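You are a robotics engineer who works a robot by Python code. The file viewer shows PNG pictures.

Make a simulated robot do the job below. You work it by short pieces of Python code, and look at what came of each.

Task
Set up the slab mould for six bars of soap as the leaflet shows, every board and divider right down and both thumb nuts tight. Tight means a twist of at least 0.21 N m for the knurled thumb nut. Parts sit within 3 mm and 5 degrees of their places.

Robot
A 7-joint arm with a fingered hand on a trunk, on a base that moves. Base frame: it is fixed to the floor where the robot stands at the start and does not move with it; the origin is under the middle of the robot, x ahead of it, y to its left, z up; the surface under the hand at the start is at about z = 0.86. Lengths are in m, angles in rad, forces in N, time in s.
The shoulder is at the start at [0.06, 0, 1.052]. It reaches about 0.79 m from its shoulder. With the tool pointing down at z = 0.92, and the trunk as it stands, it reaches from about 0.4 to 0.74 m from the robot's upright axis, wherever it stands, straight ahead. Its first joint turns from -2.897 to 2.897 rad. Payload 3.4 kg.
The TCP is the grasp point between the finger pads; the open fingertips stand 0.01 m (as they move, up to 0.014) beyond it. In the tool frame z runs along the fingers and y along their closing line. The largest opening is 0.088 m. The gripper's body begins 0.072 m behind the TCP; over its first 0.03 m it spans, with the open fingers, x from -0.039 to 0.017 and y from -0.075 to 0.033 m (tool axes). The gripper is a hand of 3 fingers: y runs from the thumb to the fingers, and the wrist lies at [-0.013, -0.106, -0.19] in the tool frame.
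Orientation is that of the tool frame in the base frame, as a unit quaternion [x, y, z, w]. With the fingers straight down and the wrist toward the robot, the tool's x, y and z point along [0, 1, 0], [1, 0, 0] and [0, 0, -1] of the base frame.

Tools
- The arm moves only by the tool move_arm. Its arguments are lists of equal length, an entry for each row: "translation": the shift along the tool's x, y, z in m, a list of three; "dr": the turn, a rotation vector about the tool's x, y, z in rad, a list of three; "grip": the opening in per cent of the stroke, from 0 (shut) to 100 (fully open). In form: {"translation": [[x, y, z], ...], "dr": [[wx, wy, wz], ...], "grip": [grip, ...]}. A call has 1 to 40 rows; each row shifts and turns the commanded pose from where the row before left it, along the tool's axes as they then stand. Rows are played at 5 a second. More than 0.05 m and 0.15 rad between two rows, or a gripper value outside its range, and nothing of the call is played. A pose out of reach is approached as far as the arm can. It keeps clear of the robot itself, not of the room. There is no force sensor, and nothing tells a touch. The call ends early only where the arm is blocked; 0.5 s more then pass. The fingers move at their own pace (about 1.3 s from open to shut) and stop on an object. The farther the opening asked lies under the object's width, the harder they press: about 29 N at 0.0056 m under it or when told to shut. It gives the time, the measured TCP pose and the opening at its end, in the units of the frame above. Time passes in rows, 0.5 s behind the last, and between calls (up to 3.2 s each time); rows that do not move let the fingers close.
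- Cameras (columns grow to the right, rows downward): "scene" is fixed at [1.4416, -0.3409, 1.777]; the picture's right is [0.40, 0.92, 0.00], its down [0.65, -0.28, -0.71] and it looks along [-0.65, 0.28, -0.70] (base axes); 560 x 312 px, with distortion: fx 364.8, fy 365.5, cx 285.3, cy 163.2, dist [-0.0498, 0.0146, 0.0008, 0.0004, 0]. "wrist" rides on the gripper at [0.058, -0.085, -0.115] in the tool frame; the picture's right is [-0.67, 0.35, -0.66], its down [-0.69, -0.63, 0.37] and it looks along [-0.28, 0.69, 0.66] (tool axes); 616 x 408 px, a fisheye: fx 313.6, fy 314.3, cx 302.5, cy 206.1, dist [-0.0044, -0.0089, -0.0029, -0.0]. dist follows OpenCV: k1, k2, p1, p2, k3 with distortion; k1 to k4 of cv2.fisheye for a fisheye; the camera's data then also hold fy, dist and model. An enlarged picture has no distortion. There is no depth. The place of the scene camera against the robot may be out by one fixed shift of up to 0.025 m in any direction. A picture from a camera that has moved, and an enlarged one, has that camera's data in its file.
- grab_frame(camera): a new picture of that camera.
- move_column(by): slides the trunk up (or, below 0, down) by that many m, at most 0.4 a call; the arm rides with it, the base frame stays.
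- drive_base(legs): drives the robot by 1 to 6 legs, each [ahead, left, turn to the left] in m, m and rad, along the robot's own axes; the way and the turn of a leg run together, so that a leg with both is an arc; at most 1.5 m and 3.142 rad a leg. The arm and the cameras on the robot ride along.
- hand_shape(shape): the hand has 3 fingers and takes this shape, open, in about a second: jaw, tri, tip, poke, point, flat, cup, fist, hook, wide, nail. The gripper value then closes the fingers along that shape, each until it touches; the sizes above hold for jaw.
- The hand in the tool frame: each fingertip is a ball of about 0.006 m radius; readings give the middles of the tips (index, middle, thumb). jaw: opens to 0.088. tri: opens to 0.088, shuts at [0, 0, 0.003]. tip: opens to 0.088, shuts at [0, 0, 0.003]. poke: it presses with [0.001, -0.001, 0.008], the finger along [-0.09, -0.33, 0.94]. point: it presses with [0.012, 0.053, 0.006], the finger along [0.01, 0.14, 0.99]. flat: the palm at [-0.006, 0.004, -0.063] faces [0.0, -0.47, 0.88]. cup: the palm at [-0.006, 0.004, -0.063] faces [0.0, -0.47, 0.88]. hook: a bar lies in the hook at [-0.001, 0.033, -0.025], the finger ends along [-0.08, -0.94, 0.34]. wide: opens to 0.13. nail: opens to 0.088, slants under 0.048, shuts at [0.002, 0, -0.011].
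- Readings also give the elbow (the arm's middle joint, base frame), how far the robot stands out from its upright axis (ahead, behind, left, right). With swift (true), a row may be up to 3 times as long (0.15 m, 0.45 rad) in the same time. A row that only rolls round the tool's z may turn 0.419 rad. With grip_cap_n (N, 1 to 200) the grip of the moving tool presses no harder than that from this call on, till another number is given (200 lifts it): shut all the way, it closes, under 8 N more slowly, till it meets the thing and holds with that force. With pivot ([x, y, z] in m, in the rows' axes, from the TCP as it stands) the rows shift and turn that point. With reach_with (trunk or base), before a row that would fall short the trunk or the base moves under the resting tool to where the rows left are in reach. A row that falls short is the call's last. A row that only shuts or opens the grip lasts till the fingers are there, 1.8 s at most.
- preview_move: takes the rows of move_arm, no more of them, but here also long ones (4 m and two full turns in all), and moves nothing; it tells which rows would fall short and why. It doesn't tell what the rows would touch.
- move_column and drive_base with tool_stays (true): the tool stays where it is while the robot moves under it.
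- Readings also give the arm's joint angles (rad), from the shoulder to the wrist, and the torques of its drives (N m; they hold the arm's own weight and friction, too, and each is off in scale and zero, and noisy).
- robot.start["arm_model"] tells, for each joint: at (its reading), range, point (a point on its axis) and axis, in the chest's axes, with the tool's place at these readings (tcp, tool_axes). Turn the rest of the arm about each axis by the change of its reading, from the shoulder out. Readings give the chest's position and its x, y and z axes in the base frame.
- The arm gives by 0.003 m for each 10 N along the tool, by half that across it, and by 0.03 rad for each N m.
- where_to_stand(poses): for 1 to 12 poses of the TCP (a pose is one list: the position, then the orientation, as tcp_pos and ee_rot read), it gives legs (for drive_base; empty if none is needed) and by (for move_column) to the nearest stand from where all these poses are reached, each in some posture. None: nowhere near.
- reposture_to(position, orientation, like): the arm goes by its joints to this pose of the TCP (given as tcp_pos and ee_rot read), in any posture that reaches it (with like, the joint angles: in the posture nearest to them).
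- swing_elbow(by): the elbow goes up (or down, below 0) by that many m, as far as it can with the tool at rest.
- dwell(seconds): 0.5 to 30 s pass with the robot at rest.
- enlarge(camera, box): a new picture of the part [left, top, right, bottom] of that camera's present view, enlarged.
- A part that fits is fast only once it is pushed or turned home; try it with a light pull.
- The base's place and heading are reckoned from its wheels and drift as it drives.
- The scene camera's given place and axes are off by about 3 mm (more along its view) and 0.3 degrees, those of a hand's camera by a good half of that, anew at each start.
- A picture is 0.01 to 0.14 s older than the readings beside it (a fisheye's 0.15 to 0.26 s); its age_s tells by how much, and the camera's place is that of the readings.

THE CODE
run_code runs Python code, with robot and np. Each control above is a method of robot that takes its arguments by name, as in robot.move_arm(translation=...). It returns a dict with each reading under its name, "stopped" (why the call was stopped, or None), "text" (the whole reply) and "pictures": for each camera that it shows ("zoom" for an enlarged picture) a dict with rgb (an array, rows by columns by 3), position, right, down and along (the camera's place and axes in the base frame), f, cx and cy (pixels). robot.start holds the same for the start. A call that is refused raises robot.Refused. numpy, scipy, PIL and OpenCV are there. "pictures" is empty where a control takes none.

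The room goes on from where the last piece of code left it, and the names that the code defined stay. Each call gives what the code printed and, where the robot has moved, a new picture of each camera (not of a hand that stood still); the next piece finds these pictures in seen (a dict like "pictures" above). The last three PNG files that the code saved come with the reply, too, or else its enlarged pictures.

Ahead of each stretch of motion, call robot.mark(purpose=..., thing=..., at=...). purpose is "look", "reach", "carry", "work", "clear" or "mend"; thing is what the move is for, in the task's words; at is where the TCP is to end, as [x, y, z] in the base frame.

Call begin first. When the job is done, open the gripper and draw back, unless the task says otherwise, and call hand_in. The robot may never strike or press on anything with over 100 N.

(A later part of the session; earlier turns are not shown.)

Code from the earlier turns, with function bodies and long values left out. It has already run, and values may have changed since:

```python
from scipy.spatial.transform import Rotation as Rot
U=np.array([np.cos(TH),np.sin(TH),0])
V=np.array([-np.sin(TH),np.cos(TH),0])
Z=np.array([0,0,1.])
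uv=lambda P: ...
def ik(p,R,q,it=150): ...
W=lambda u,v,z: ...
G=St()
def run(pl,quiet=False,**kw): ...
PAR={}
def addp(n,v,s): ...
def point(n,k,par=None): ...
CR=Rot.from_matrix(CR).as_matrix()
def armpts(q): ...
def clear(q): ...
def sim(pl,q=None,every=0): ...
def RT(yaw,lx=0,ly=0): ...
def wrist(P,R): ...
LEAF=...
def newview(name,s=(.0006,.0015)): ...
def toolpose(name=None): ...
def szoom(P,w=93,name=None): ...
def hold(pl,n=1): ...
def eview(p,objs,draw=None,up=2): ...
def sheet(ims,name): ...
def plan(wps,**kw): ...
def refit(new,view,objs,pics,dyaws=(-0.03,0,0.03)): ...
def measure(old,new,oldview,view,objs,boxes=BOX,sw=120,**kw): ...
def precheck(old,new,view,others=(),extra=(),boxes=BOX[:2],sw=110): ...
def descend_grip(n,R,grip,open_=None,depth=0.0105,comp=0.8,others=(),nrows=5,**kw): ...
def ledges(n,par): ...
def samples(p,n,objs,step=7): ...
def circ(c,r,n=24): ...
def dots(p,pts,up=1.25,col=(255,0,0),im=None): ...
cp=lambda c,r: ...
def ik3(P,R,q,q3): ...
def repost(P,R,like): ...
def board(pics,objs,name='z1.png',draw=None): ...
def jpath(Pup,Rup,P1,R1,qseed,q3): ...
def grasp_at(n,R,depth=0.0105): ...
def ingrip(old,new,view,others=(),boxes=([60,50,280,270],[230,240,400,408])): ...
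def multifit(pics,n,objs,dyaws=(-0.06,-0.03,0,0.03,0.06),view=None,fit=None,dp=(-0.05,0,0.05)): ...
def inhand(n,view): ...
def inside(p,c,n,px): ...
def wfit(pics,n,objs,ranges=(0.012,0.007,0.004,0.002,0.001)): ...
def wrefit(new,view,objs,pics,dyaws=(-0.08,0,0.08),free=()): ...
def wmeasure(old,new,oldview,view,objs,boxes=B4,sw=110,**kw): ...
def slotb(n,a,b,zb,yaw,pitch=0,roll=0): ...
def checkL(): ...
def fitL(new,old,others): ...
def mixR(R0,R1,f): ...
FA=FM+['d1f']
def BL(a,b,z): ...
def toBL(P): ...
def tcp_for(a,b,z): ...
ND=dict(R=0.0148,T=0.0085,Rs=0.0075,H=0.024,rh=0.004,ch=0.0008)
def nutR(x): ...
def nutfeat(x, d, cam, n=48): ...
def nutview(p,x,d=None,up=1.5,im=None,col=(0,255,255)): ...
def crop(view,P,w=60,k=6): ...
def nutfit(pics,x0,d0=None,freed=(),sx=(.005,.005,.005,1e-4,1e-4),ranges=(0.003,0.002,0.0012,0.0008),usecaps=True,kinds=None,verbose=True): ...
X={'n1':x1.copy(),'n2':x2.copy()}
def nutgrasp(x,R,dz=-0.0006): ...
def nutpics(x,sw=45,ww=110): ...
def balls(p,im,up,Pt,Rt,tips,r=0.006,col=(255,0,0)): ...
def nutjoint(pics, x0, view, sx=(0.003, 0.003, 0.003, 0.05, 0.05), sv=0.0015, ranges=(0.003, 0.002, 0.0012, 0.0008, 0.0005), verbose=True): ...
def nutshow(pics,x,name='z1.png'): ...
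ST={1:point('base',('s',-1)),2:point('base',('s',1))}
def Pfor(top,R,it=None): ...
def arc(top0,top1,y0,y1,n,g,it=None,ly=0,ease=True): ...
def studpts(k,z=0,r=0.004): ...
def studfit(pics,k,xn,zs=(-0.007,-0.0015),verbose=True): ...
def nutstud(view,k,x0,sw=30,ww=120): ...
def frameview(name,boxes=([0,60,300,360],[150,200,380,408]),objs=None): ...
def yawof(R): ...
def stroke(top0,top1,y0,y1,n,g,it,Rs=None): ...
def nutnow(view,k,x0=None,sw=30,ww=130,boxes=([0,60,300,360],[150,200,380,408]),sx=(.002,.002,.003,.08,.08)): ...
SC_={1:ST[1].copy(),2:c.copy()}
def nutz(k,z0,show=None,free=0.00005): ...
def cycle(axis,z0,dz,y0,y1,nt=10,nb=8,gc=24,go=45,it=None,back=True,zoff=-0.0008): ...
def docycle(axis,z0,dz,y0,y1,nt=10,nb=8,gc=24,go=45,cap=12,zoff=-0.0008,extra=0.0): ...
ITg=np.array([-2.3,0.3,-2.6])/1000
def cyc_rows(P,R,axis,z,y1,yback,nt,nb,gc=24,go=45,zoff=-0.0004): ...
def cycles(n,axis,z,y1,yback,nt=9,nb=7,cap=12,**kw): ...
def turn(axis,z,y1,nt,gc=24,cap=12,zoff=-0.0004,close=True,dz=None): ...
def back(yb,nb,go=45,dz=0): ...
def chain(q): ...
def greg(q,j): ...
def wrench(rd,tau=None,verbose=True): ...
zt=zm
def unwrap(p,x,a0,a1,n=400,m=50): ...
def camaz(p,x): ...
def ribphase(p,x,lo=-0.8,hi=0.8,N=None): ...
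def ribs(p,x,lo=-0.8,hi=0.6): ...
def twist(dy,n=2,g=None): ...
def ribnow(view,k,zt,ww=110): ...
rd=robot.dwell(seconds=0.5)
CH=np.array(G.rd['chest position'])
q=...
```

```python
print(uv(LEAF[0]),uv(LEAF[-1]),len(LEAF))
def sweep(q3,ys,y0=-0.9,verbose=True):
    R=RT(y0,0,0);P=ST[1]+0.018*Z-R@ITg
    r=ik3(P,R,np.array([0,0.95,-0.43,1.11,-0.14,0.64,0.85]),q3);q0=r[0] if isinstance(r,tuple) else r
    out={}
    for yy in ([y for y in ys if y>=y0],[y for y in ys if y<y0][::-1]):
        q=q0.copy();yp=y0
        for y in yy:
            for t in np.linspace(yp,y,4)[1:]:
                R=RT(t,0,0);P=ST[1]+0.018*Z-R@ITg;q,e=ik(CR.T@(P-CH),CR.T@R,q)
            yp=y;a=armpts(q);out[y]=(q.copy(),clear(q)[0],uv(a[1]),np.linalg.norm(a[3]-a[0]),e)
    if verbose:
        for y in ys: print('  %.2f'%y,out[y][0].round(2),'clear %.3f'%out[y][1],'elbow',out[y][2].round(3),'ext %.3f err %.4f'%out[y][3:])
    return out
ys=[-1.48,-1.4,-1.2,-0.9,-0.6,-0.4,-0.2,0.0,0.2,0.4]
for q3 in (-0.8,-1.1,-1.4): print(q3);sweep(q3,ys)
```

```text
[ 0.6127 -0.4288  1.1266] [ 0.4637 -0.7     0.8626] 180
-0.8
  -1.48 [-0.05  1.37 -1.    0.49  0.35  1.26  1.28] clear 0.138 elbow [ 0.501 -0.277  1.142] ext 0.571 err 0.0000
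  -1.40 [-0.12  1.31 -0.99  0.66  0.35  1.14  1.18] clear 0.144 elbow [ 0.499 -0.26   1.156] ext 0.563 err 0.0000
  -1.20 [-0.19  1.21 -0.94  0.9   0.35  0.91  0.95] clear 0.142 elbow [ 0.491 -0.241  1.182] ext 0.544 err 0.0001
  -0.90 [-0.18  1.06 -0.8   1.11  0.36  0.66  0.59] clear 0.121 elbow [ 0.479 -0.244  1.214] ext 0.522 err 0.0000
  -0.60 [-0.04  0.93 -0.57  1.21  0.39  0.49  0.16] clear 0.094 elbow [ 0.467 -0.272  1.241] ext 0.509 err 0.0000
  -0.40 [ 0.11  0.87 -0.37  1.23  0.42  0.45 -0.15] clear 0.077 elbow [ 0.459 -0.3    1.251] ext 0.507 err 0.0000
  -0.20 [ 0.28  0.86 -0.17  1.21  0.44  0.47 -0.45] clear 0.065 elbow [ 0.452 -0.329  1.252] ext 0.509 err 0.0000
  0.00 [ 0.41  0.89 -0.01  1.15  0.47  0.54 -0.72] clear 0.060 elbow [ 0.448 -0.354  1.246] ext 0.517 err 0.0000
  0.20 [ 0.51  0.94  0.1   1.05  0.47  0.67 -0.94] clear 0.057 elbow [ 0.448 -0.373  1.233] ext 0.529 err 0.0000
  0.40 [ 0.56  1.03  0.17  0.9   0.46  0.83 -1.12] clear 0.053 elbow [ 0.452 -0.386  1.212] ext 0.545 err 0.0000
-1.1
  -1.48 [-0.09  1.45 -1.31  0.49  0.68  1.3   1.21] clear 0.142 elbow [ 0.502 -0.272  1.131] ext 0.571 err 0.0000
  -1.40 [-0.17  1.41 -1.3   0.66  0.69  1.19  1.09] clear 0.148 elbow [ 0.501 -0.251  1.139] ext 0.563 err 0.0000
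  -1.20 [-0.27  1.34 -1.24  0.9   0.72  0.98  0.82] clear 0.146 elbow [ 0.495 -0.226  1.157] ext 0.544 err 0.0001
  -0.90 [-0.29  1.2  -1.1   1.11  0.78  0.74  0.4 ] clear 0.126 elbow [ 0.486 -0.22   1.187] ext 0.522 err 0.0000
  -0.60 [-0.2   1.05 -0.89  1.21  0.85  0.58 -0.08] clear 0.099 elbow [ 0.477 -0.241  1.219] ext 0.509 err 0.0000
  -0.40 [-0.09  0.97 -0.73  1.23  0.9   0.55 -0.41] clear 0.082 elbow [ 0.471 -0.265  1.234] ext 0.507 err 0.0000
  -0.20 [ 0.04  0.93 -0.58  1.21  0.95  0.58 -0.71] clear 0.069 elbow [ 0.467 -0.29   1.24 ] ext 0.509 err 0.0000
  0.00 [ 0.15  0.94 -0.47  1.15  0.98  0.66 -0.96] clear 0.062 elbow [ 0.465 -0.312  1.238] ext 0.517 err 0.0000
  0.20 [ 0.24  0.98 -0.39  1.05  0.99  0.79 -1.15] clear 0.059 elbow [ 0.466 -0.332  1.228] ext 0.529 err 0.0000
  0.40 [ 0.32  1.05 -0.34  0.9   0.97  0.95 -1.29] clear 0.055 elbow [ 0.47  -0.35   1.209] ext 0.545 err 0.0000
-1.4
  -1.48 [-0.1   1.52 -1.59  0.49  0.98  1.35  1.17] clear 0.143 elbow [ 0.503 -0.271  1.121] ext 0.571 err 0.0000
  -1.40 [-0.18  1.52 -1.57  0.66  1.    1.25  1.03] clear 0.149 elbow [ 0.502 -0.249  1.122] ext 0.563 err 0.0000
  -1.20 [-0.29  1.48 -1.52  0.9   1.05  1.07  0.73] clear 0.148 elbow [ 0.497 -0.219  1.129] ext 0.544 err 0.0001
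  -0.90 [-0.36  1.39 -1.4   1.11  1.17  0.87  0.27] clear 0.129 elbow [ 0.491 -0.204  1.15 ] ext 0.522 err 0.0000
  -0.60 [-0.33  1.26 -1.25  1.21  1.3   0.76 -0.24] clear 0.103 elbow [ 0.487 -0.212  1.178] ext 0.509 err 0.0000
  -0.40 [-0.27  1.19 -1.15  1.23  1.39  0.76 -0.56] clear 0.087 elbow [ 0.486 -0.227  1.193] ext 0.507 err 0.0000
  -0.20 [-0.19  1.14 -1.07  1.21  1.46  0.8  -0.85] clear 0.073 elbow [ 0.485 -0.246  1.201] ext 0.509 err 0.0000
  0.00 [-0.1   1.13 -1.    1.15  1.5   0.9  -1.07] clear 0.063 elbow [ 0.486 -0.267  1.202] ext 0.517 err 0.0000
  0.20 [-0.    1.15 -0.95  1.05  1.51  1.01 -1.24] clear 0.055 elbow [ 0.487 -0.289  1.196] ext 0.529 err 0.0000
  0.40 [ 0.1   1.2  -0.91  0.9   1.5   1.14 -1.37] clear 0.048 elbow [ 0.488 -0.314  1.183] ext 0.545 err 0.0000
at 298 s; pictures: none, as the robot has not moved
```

```python
R0=RT(-0.25,0,0)
ITp=np.array([-2.3,0.3,-2.8])/1000
Pg=W(*X['n1'][:3])-R0@ITp-0.0012*V-0.0005*U;Ppre=Pg+0.024*Z
robot.mark(purpose='clear',thing='first thumb nut',at=[float(v) for v in G.P+0.035*Z])
rd=run([[G.P,G.R,47]],quiet=True);print(rd['fingertips'])
p1=plan([(G.P+0.03*Z,None,None,0.6),(W(0.78,-0.16,0.995),mixR(G.R,R0,0.3),47),(W(0.675,0.05,0.96),mixR(G.R,R0,0.9),47),(Ppre,R0,47,0.5)])
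pl=hold(p1,1);sim(pl)
for p,r,g in pl[:5]: print(toBL(p).round(1),g)
robot.mark(purpose='reach',thing='second thumb nut',at=[float(v) for v in Pg])
rd=run(pl)
```

```text
[[0.0049, 0.0268, 0.0031], [-0.01, 0.0279, 0.0037], [-0.0014, -0.0286, 0.0022]]
rows 17 q [-1.17  0.91 -0.51  1.36 -0.31  0.69  1.39] err 0.0001 clear 0.157 cam 0.258 ext 0.488
[ -0.3 100.3  64.1] 47
[ -1.7 103.7  77.8] 47
[ -9.2 121.4  92.1] 47
[-22.3 152.4 101. ] 47
[-36.8 186.1 106.8] 47
t 303.3 stopped None uvz [0.6635 0.0866 0.912 ] err mm(uvz) [ 1.0818 -0.5041  0.3761] rot err [-0.0027  0.0009 -0.0046] gap 0.0414
  q [-1.122, 0.881, -0.442, 1.368, -0.393, 0.707, 1.433] tau [-0.07, -12.03, -2.45, -3.76, -0.37, -0.16, 0.0] elbow [ 0.3437 -0.0731  1.2503] chest z 1.1061
at 303 s; pictures: scene, wrist
```

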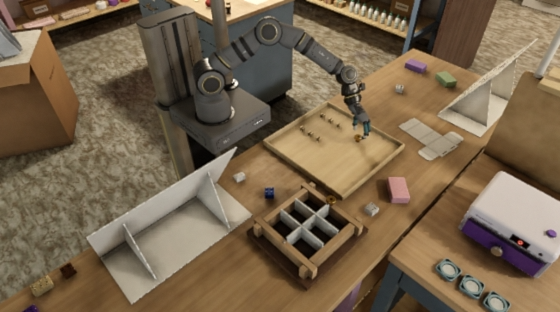

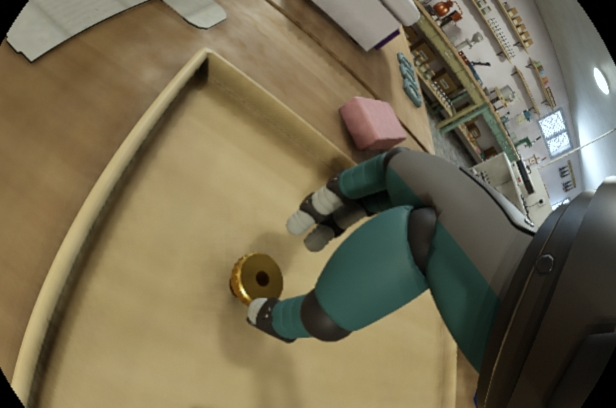

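```python
newview('v67',s=(0.0012,0.003))
x0=X['n1'].copy();x0[2]=0.8903;pics=nutpics(x0,sw=36,ww=120)
xs,_=nutfit(pics[:1],x0,sx=(.003,.003,.0001,1e-4,1e-4))
xw,_=nutfit(pics[1:],xs,sx=(.003,.003,.002,1e-4,1e-4),ranges=(0.004,0.003,0.002,0.0012,0.0008))
PAR['v67'][:3]+=W(*xs[:3])-W(*xw[:3])
x,it=nutjoint(pics,xs,'v67',sx=(.003,.003,.0002,1e-3,1e-3));nutshow(pics,x)
print('nut1 top',(nutz(2,zt)-0.8838)*1000)
s=szoom(point('base',('abs',0,0,0.03)),150)
addp('base@67',PAR['base'],[.003,.003,.0002,.02]) if False else None
sheet([eview(s,FA,up=2.2)],'z2.png')
```

```text
n [86] rms 0.51 x [ 0.6619  0.0865  0.8903 -0.     -0.    ] {}
n [60] rms 0.40 x [ 0.6624  0.0835  0.8905 -0.     -0.    ] {}
n [86, 63] rms 0.36 nut [ 0.6619  0.0865  0.8903 -0.0003 -0.0001] view [-0.0006  0.003  -0.0001] tool-cmd [ 1.06    1.5835 -0.2111] nut in tool [-2.3 -1.1 21.1] axis in tool [-0.005  0.003 -1.   ]
nut1 top 63.52805249755589
at 303 s; pictures: z1.png, z2.png
```

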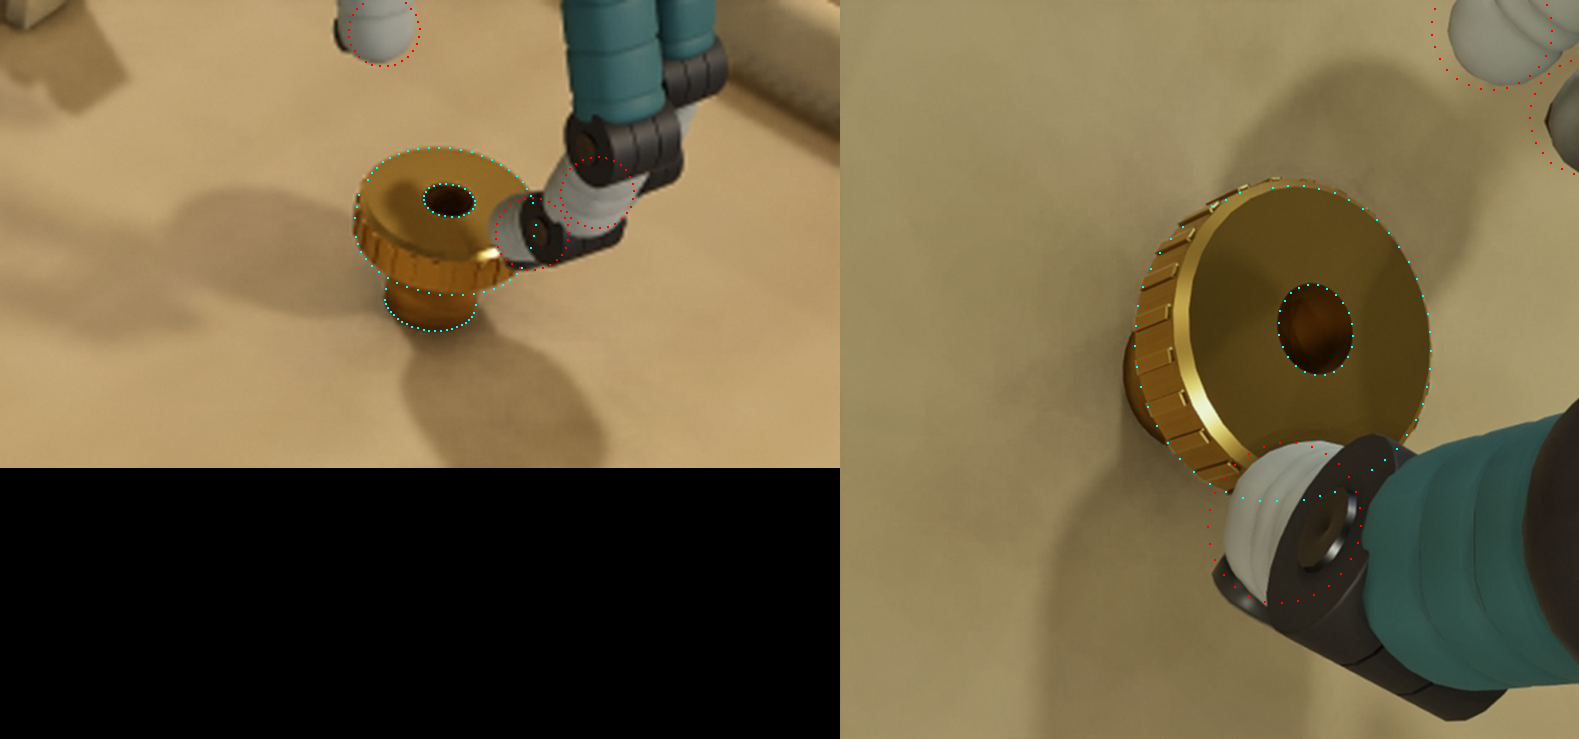

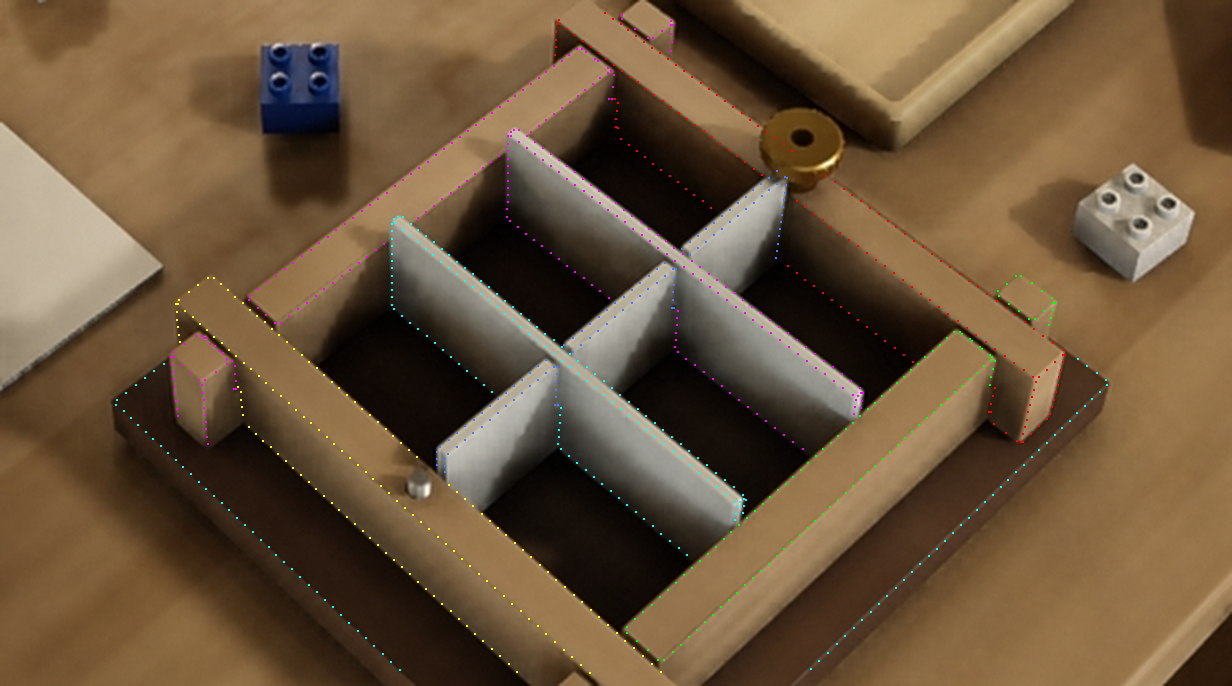

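```python
s1_=szoom(ST[1],24);c1_,_=studfit([s1_],1,None);im1=dots(s1_,cp(c1_,0.0032)+cp(c1_-0.0077*Z,0.004),up=1.5)
Pt,Rt=toolpose()
Pg=G.P+Rt@np.array([0,-0.0014,0.0245])
rd=run(hold(plan([(Pg,None,None,0.3)]),1))
sheet([im1],'z1.png')
```

```text
stud n [20] shift mm [-0.3308 -0.1591  3.9472]
t 304.6 stopped None uvz [0.6631 0.0868 0.8891] err mm(uvz) [ 1.9653 -0.4421  1.9819] rot err [-0.0027  0.0009 -0.0046] gap 0.0414
  q [-1.124, 0.941, -0.443, 1.356, -0.391, 0.672, 1.464] tau [-0.17, -11.69, -2.12, -4.12, -0.32, -0.09, 0.07] elbow [ 0.3468 -0.0681  1.2383] chest z 1.1061
at 305 s; pictures: scene, wrist, z1.png
```

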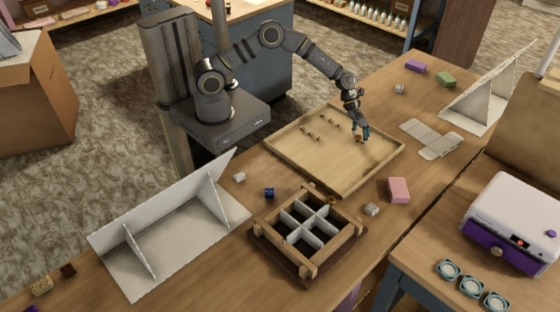

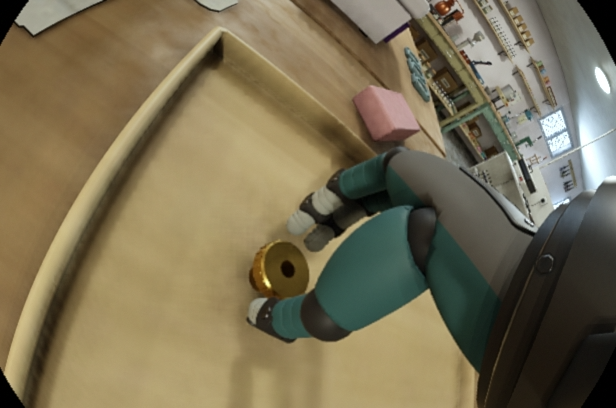

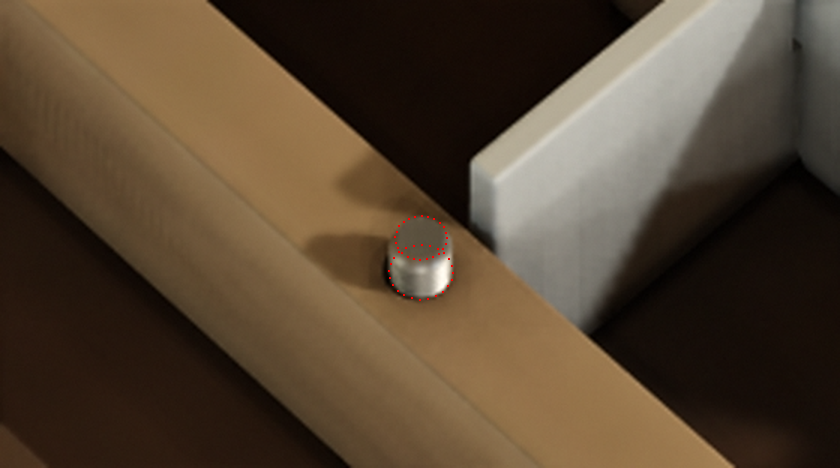

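```python
newview('v68',s=(0.0012,0.003))
pics=nutpics(x,sw=32,ww=130)
xs,_=nutfit(pics[:1],x,sx=(.003,.003,.0001,1e-4,1e-4))
xw,_=nutfit(pics[1:],xs,sx=(.003,.003,.002,1e-4,1e-4),ranges=(0.004,0.003,0.002,0.0012,0.0008))
PAR['v68'][:3]+=W(*xs[:3])-W(*xw[:3])
x,it=nutjoint(pics,xs,'v68',sx=(.003,.003,.0002,1e-3,1e-3));nutshow(pics,x)
if -4.5<it[2]<-2.0 and abs(it[0]+2.3)<2 and abs(it[1])<2.5:
    rd=run([[G.P,G.R,24]]*2,grip_cap_n=12);print(rd['fingertips'])
else: print('not closed')
```

```text
n [71] rms 0.45 x [ 0.6618  0.0867  0.8903 -0.0003 -0.0001] {}
n [70] rms 0.45 x [ 0.6622  0.0849  0.8903 -0.0003 -0.0001] {}
n [71, 71] rms 0.42 nut [0.6618 0.0867 0.8903 0.     0.0003] view [-0.0004  0.0018  0.    ] tool-cmd [2.6192 0.5606 1.1323] nut in tool [-1.6 -1.6 -2. ] axis in tool [-0.005  0.003 -1.   ]
t 305.8 stopped None uvz [0.6631 0.0868 0.889 ] err mm(uvz) [ 1.9653 -0.4421  1.8819] rot err [-0.0027  0.0009 -0.0046] gap 0.025
  q [-1.124, 0.941, -0.443, 1.356, -0.391, 0.67, 1.464] tau [-0.19, -12.21, -2.38, -4.14, -0.41, -0.09, 0.07] elbow [ 0.3468 -0.0681  1.2383] chest z 1.1061
[[0.0048, 0.0188, 0.0031], [-0.0092, 0.0181, 0.0028], [0.0004, -0.0173, 0.0019]]
at 306 s; pictures: scene, wrist, z1.png
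```

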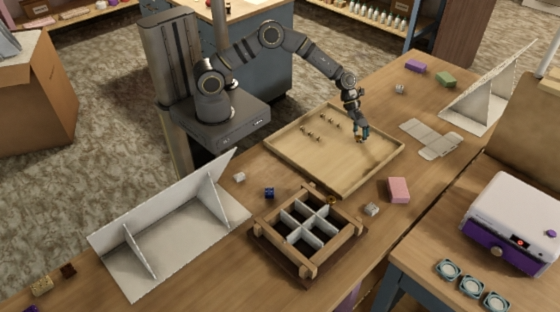

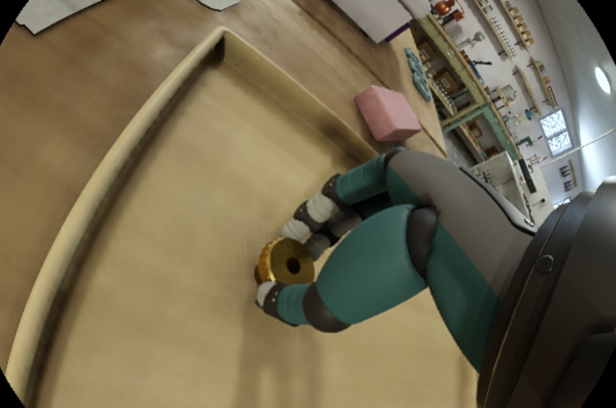

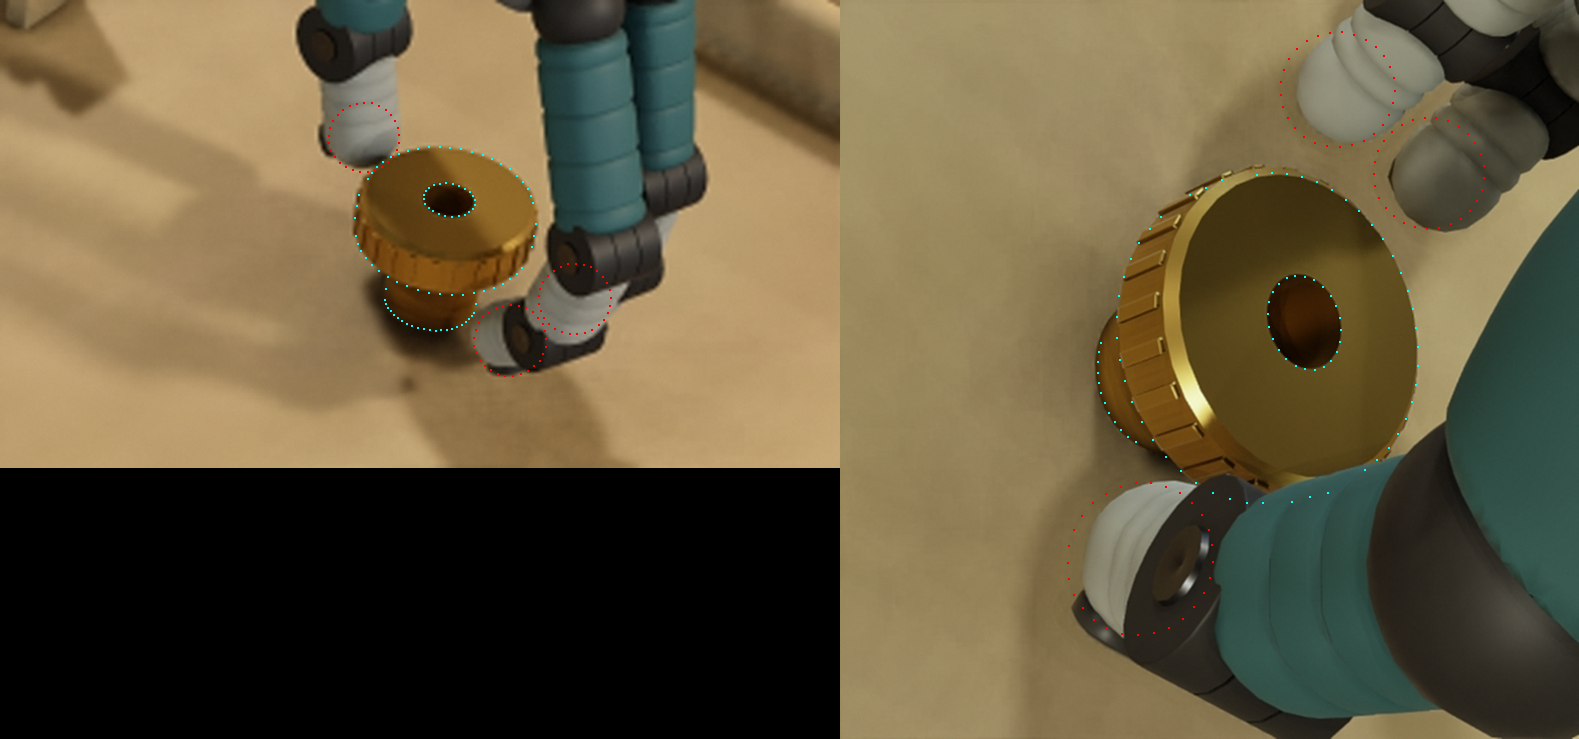

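```python
SC_[1]=c1_.copy()
newview('v69',s=(0.0012,0.003));PAR['v69'][:3]=PAR['v68'][:3]
pics=nutpics(x,sw=32,ww=130)
x,it=nutjoint(pics,x+[0.0018,0,0,0,0],'v69',sx=(.003,.003,.0008,.06,.06),sv=0.0006);nutshow(pics,x)
IT=it/1000
Dm=Rot.from_rotvec(-(x[3]*U+x[4]*V)*0.8).as_matrix()
Rh=Rot.from_rotvec([0,0,-0.5+0.25]).as_matrix()@Dm@G.R
top=SC_[1]+(0.023+0.0055)*Z-0.0008*U;Ph=top-Rh@IT
p1=plan([(G.P+0.035*Z,None,None,0.5),(W(0.70,0.0,0.985),mixR(G.R,Rh,0.3),None,0.8),(W(0.80,-0.38,0.995),mixR(G.R,Rh,1),None,0.8),(Ph+0.012*Z,Rh,None,0.5),(Ph,Rh,None,0.3)])
pl=hold(p1,2);q=sim(pl,every=2)
for p,r,g in pl[-12:]: print(toBL(p).round(1))
```

```text
n [56, 50] rms 0.42 nut [0.6649 0.0852 0.8911 0.0022 0.0227] view [ 0.0002  0.0021 -0.0006] tool-cmd [3.2519 0.7935 0.4566] nut in tool [-2.7  1.3 -3.5] axis in tool [-0.001  0.025 -1.   ]
0 [-1.13  0.93 -0.44  1.36 -0.39  0.67  1.47] 0.0 [0.353 0.596]
2 [-1.12  0.85 -0.45  1.39 -0.39  0.71  1.42] 0.0 [0.353 0.587]
4 [-1.07  0.73 -0.47  1.47 -0.4   0.71  1.35] 0.0 [0.353 0.547]
6 [-1.    0.63 -0.5   1.55 -0.4   0.69  1.27] 0.0 [0.353 0.498]
8 [-0.91  0.56 -0.53  1.65 -0.41  0.6   1.2 ] 0.0 [0.353 0.44 ]
10 [-0.79  0.52 -0.53  1.71 -0.4   0.53  1.1 ] 0.0 [0.314 0.383]
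12 [-0.63  0.51 -0.51  1.72 -0.35  0.47  0.96] 0.0 [0.26  0.329]
14 [-0.44  0.52 -0.46  1.68 -0.29  0.43  0.8 ] 0.0 [0.209 0.279]
16 [-0.23  0.55 -0.38  1.6  -0.21  0.42  0.64] 0.0 [0.164 0.234]
18 [-0.03  0.62 -0.29  1.48 -0.14  0.44  0.48] 0.0 [0.132 0.2  ]
20 [ 0.1   0.7  -0.23  1.37 -0.09  0.44  0.38] 0.0 [0.108 0.187]
22 [ 0.2   0.79 -0.18  1.27 -0.07  0.44  0.3 ] 0.0 [0.089 0.185]
24 [ 0.21  0.82 -0.17  1.26 -0.06  0.43  0.3 ] 0.0 [0.083 0.187]
26 [ 0.21  0.82 -0.17  1.26 -0.06  0.43  0.3 ] 0.0 [0.083 0.187]
rows 27 q [ 0.21  0.82 -0.17  1.26 -0.06  0.43  0.3 ] err 0.0000 clear 0.083 cam 0.185 ext 0.503
[-45.8  64.5 108.9]
[-38.2  34.1 109.7]
[-30.6   3.5 110.2]
[-23.5 -23.5 108.8]
[-17.4 -43.6 103.7]
[-11.6 -61.7  97.3]
[ -6.1 -78.8  90.7]
[ -2.1 -91.4  82.9]
[ -0.9 -95.   75.5]
[ -0.8 -95.2  73.1]
[ -0.8 -95.2  73.1]
[ -0.8 -95.2  73.1]
at 306 s; pictures: z1.png
```

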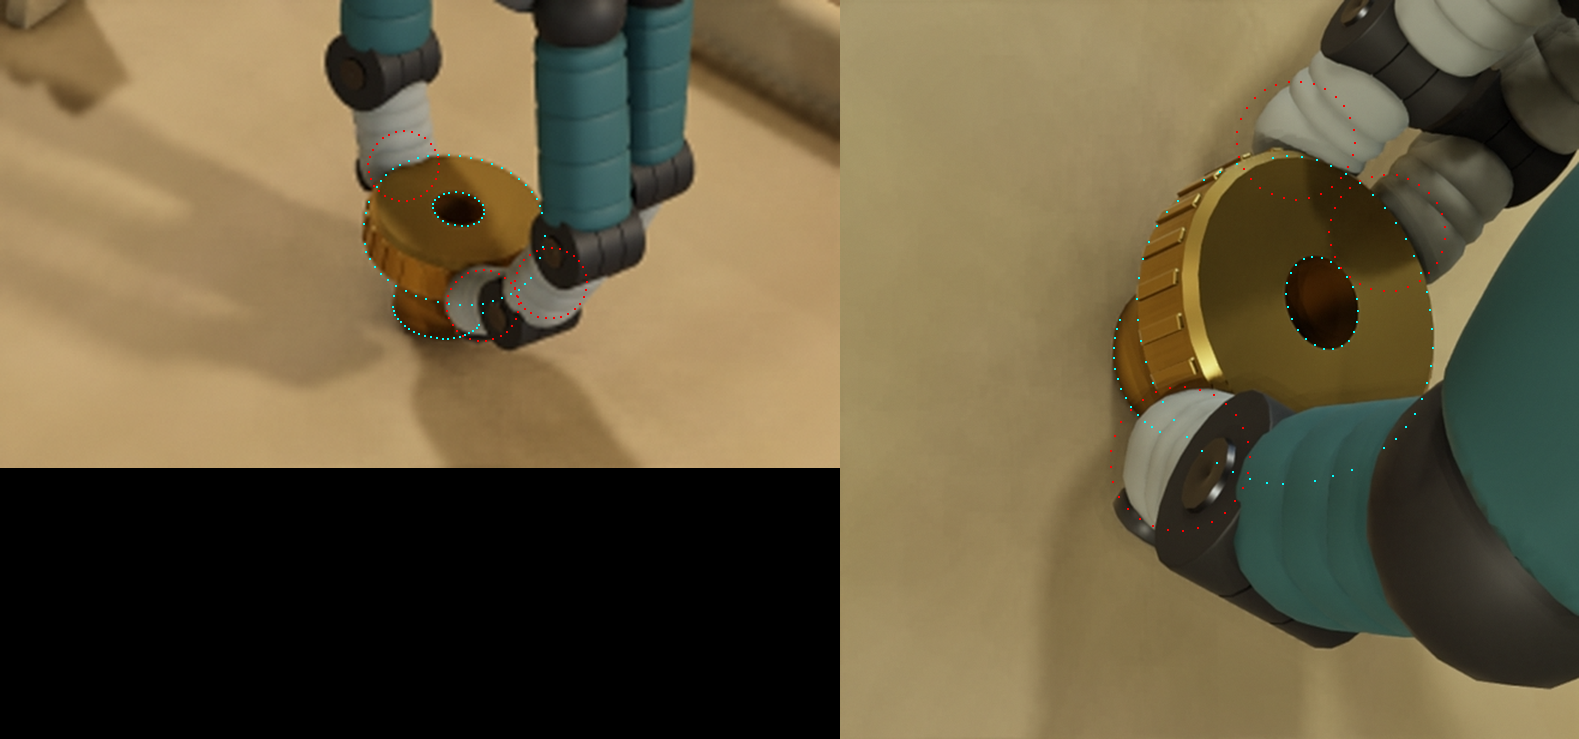

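```python
robot.mark(purpose='carry',thing='second thumb nut',at=[float(v) for v in Ph-0.008*Z])
rd=run(pl);print(rd['fingertips'],clear(np.array(rd['joint angles'])))
```

```text
t 311.8 stopped None uvz [ 0.824  -0.4524  0.9563] err mm(uvz) [-0.0341 -0.9667 -0.594 ] rot err [ 0.0012 -0.0039 -0.0051] gap 0.024
  q [0.208, 0.815, -0.18, 1.26, -0.047, 0.424, 0.29] tau [-0.58, -12.21, -0.94, -4.97, -0.14, -0.61, 0.11] elbow [ 0.4466 -0.3126  1.2597] chest z 1.1056
[[0.0051, 0.017, 0.0032], [-0.0084, 0.0167, 0.0021], [0.0004, -0.0173, 0.0019]] (np.float64(0.08149408298520407), np.float64(0.18566748376265932))
at 312 s; pictures: scene, wrist
```

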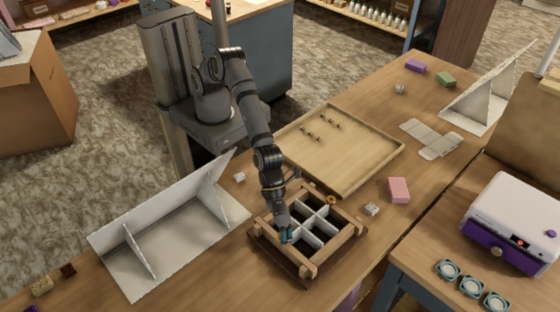

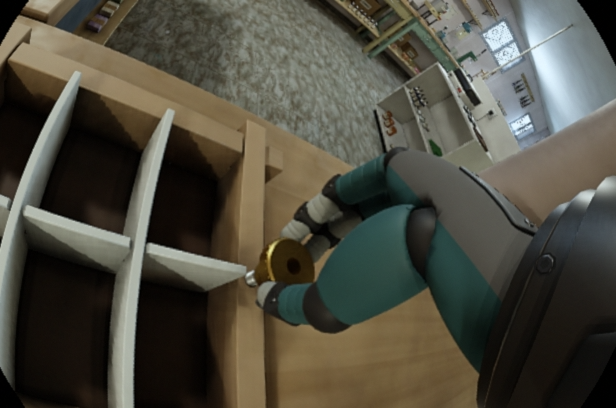

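```python
B7=([0,100,300,408],[150,200,420,408])
frameview('v70',B7)
print(PAR['v70'])
sheet([eview(p,FA,up=1.1) for p in G.big],'z2.png')
x0=np.r_[uv(G.P+G.R@IT),0,0]
pics=nutpics(x0-[0,0,0.004,0,0],sw=30,ww=130)
x,it=nutjoint(pics,x0,'v70',sx=(.003,.003,.002,.08,.08),sv=0.0005)
b=W(*x[:3])-ND['H']*(nutR(x)@Z);print('bottom - stud',uv(b-SC_[1])*1000)
sheet([dots(p,cp(SC_[1]-0.0077*Z,0.004)+cp(SC_[1],0.004),up=u,im=nutview(p,x,up=u)) for p,u in zip(pics,(1.5,1.3))],'z1.png')
```

```text
[ 0.0007 -0.0006 -0.0008  0.0013  0.0004 -0.0008]
n [11, 37] rms 0.49 nut [ 0.8226 -0.4554  0.9613  0.0116 -0.0105] view [ 0.0003 -0.0005 -0.0006] tool-cmd [-0.3442 -1.6045 -0.0774] nut in tool [-2.6  0.3 -4.5] axis in tool [-0.009  0.018 -1.   ]
bottom - stud [-1.7397 -0.7632  6.4764]
at 312 s; pictures: z2.png, z1.png
```

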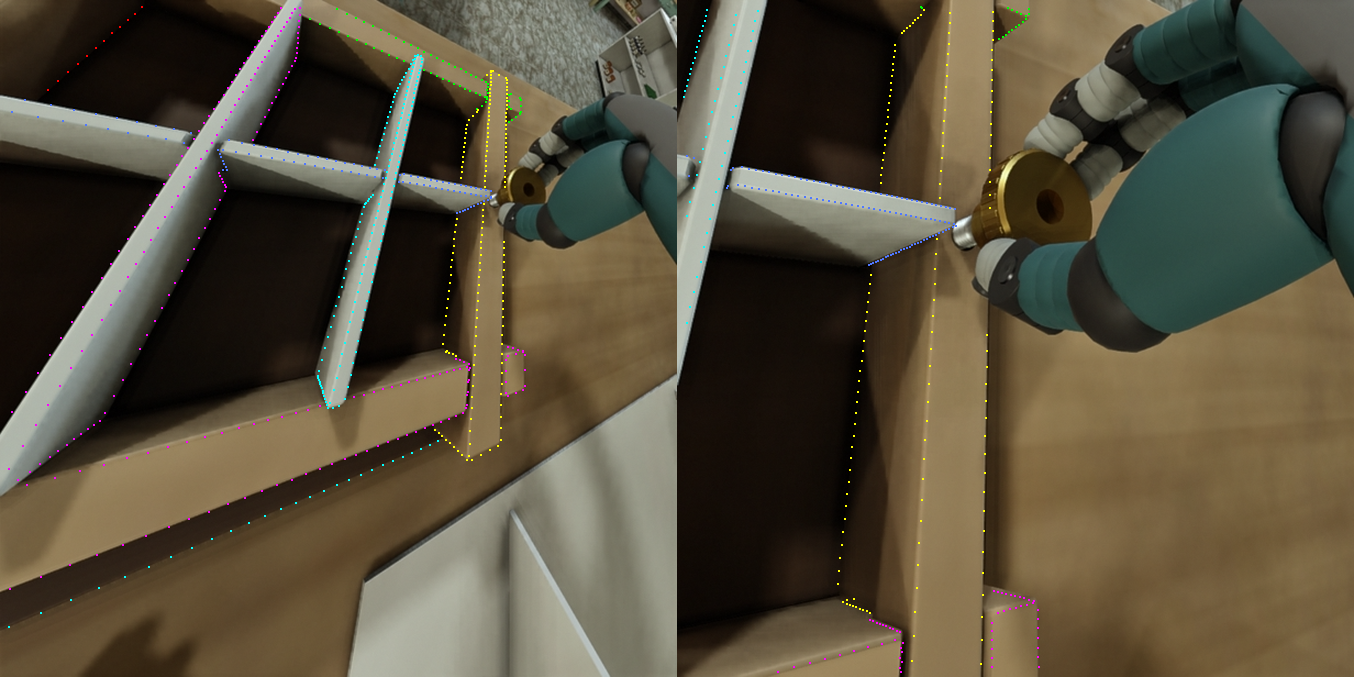

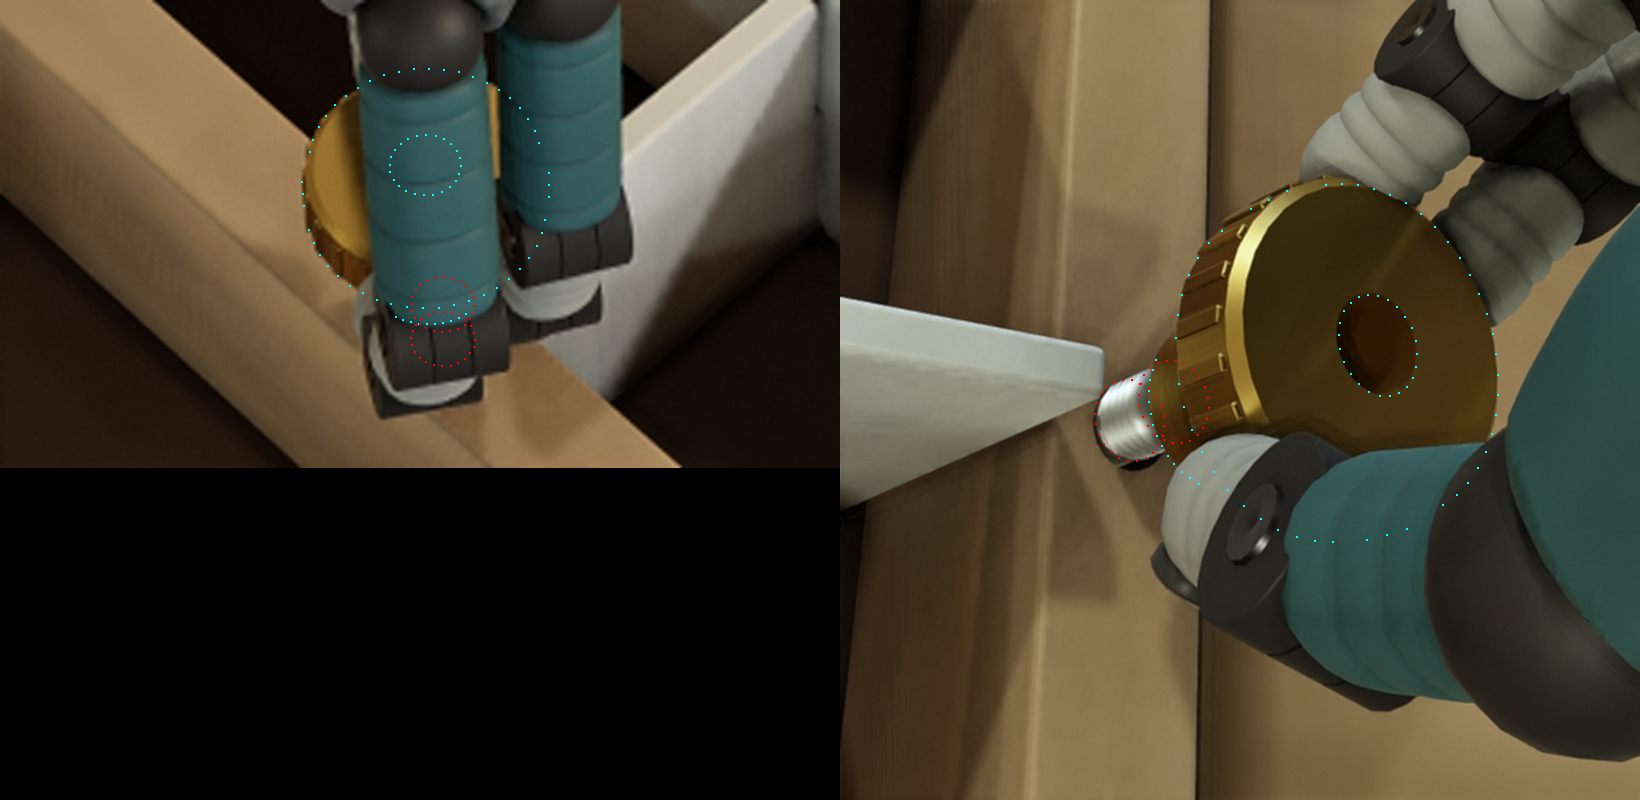

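```python
IT=np.array([-2.6,0.5,-4.3])/1000
P1=G.P+0.0015*U+0.0006*V-0.0030*Z;P2=G.P+0.0015*U+0.0006*V-0.0058*Z
pl=hold(plan([(P1,None,None,0.1),(P2,None,None,0.08)]),1)
rd=run(pl);wrench(rd)
```

```text
t 313.0 stopped None uvz [ 0.8249 -0.4512  0.9516] err mm(uvz) [-0.625  -0.3083  0.506 ] rot err [ 0.0012 -0.0039 -0.0051] gap 0.024
  q [0.202, 0.827, -0.183, 1.257, -0.049, 0.417, 0.295] tau [-0.23, -12.49, -1.18, -5.37, -0.07, -0.58, 0.07] elbow [ 0.4533 -0.3137  1.2584] chest z 1.1056
dtau [-0.06  0.07 -0.31 -0.54  0.03 -0.13  0.02] F(tool) [-0.   0.9 -0.1] M [0.023 0.009 0.017] +-0.070
at 313 s; pictures: scene, wrist
```

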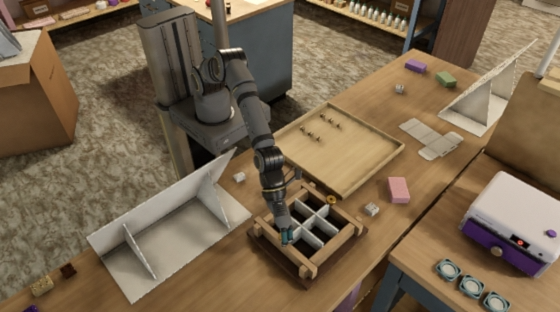

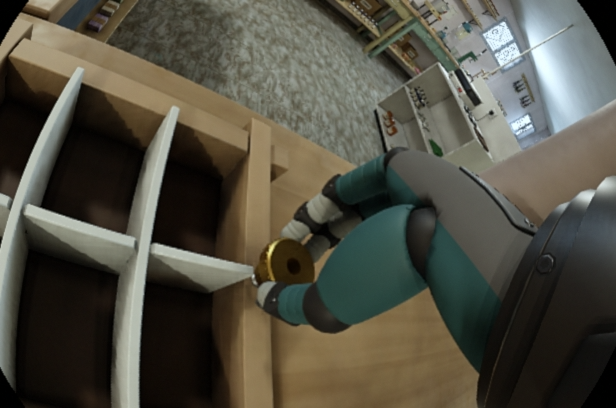

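```python
x=nutnow('v71',1,boxes=B7,sx=(.003,.003,.002,.05,.05))
```

```text
n [10, 42] rms 0.51 nut [ 0.8238 -0.454   0.9564  0.0041 -0.0119] view [-0.0002 -0.0001  0.0002] tool-cmd [-0.7528 -0.6781  0.9803] nut in tool [-2.6  0.4 -4.4] axis in tool [-0.004  0.014 -1.   ]
stem bottom - stud top mm [-0.54  0.48  1.57] top over base 72.64 tilt [ 0.004 -0.012]
at 313 s; pictures: z1.png
```

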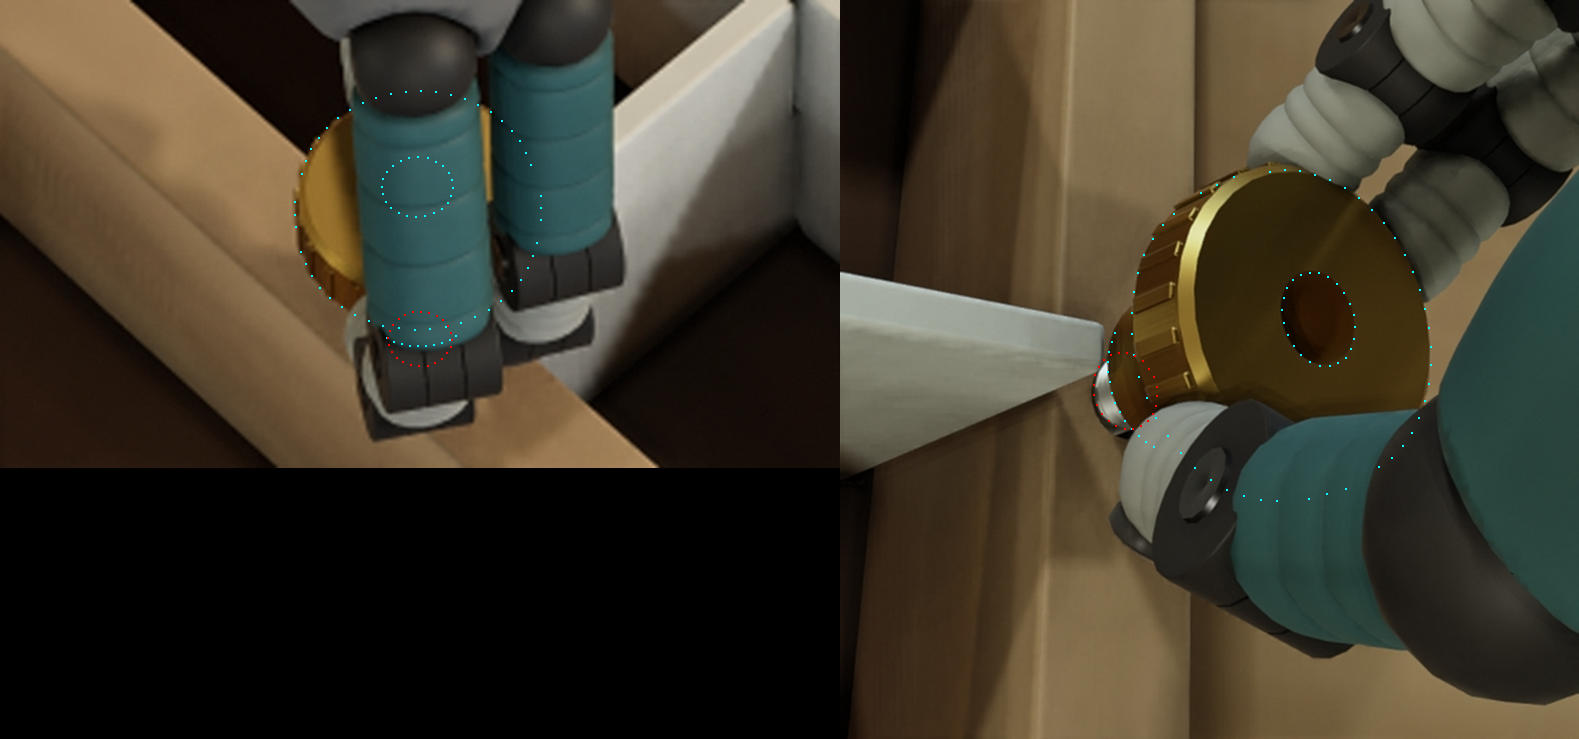

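```python
P1=G.P+0.0004*U-0.0003*V-0.0043*Z
rd=run(hold(plan([(P1,None,None,0.06)]),1));wrench(rd)
```

```text
t 314.4 stopped None uvz [ 0.8243 -0.4502  0.9482] err mm(uvz) [-1.6159  0.9668  1.406 ] rot err [ 0.0012 -0.0039 -0.0051] gap 0.0241
  q [0.202, 0.833, -0.183, 1.26, -0.049, 0.407, 0.297] tau [0.19, -12.75, -1.02, -4.87, -0.15, -0.3, 0.01] elbow [ 0.4481 -0.3127  1.2577] chest z 1.1056
dtau [ 0.36 -0.2  -0.15 -0.05 -0.05  0.16 -0.04] F(tool) [-0.6 -1.  -0.8] M [ 0.014  0.013 -0.03 ] +-0.070
at 314 s; pictures: scene, wrist
```

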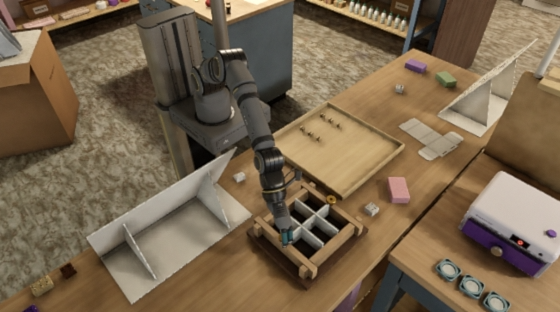

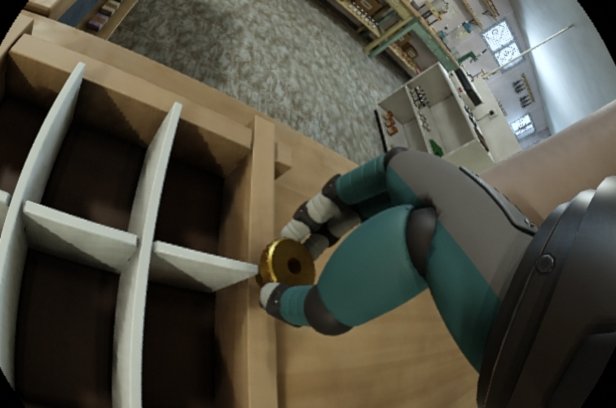

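```python
x=nutnow('v72',1,boxes=B7,sx=(.003,.003,.002,.05,.05))
```

```text
n [9, 42] rms 0.52 nut [ 0.8243 -0.4545  0.9523  0.0032  0.0149] view [-0.0008  0.0004  0.0005] tool-cmd [-0.8944 -0.2884  1.1655] nut in tool [-3.   1.  -4.3] axis in tool [ 0.01   0.037 -0.999]
stem bottom - stud top mm [-0.6  -0.02 -2.61] top over base 68.47 tilt [0.003 0.015]
at 314 s; pictures: z1.png
```

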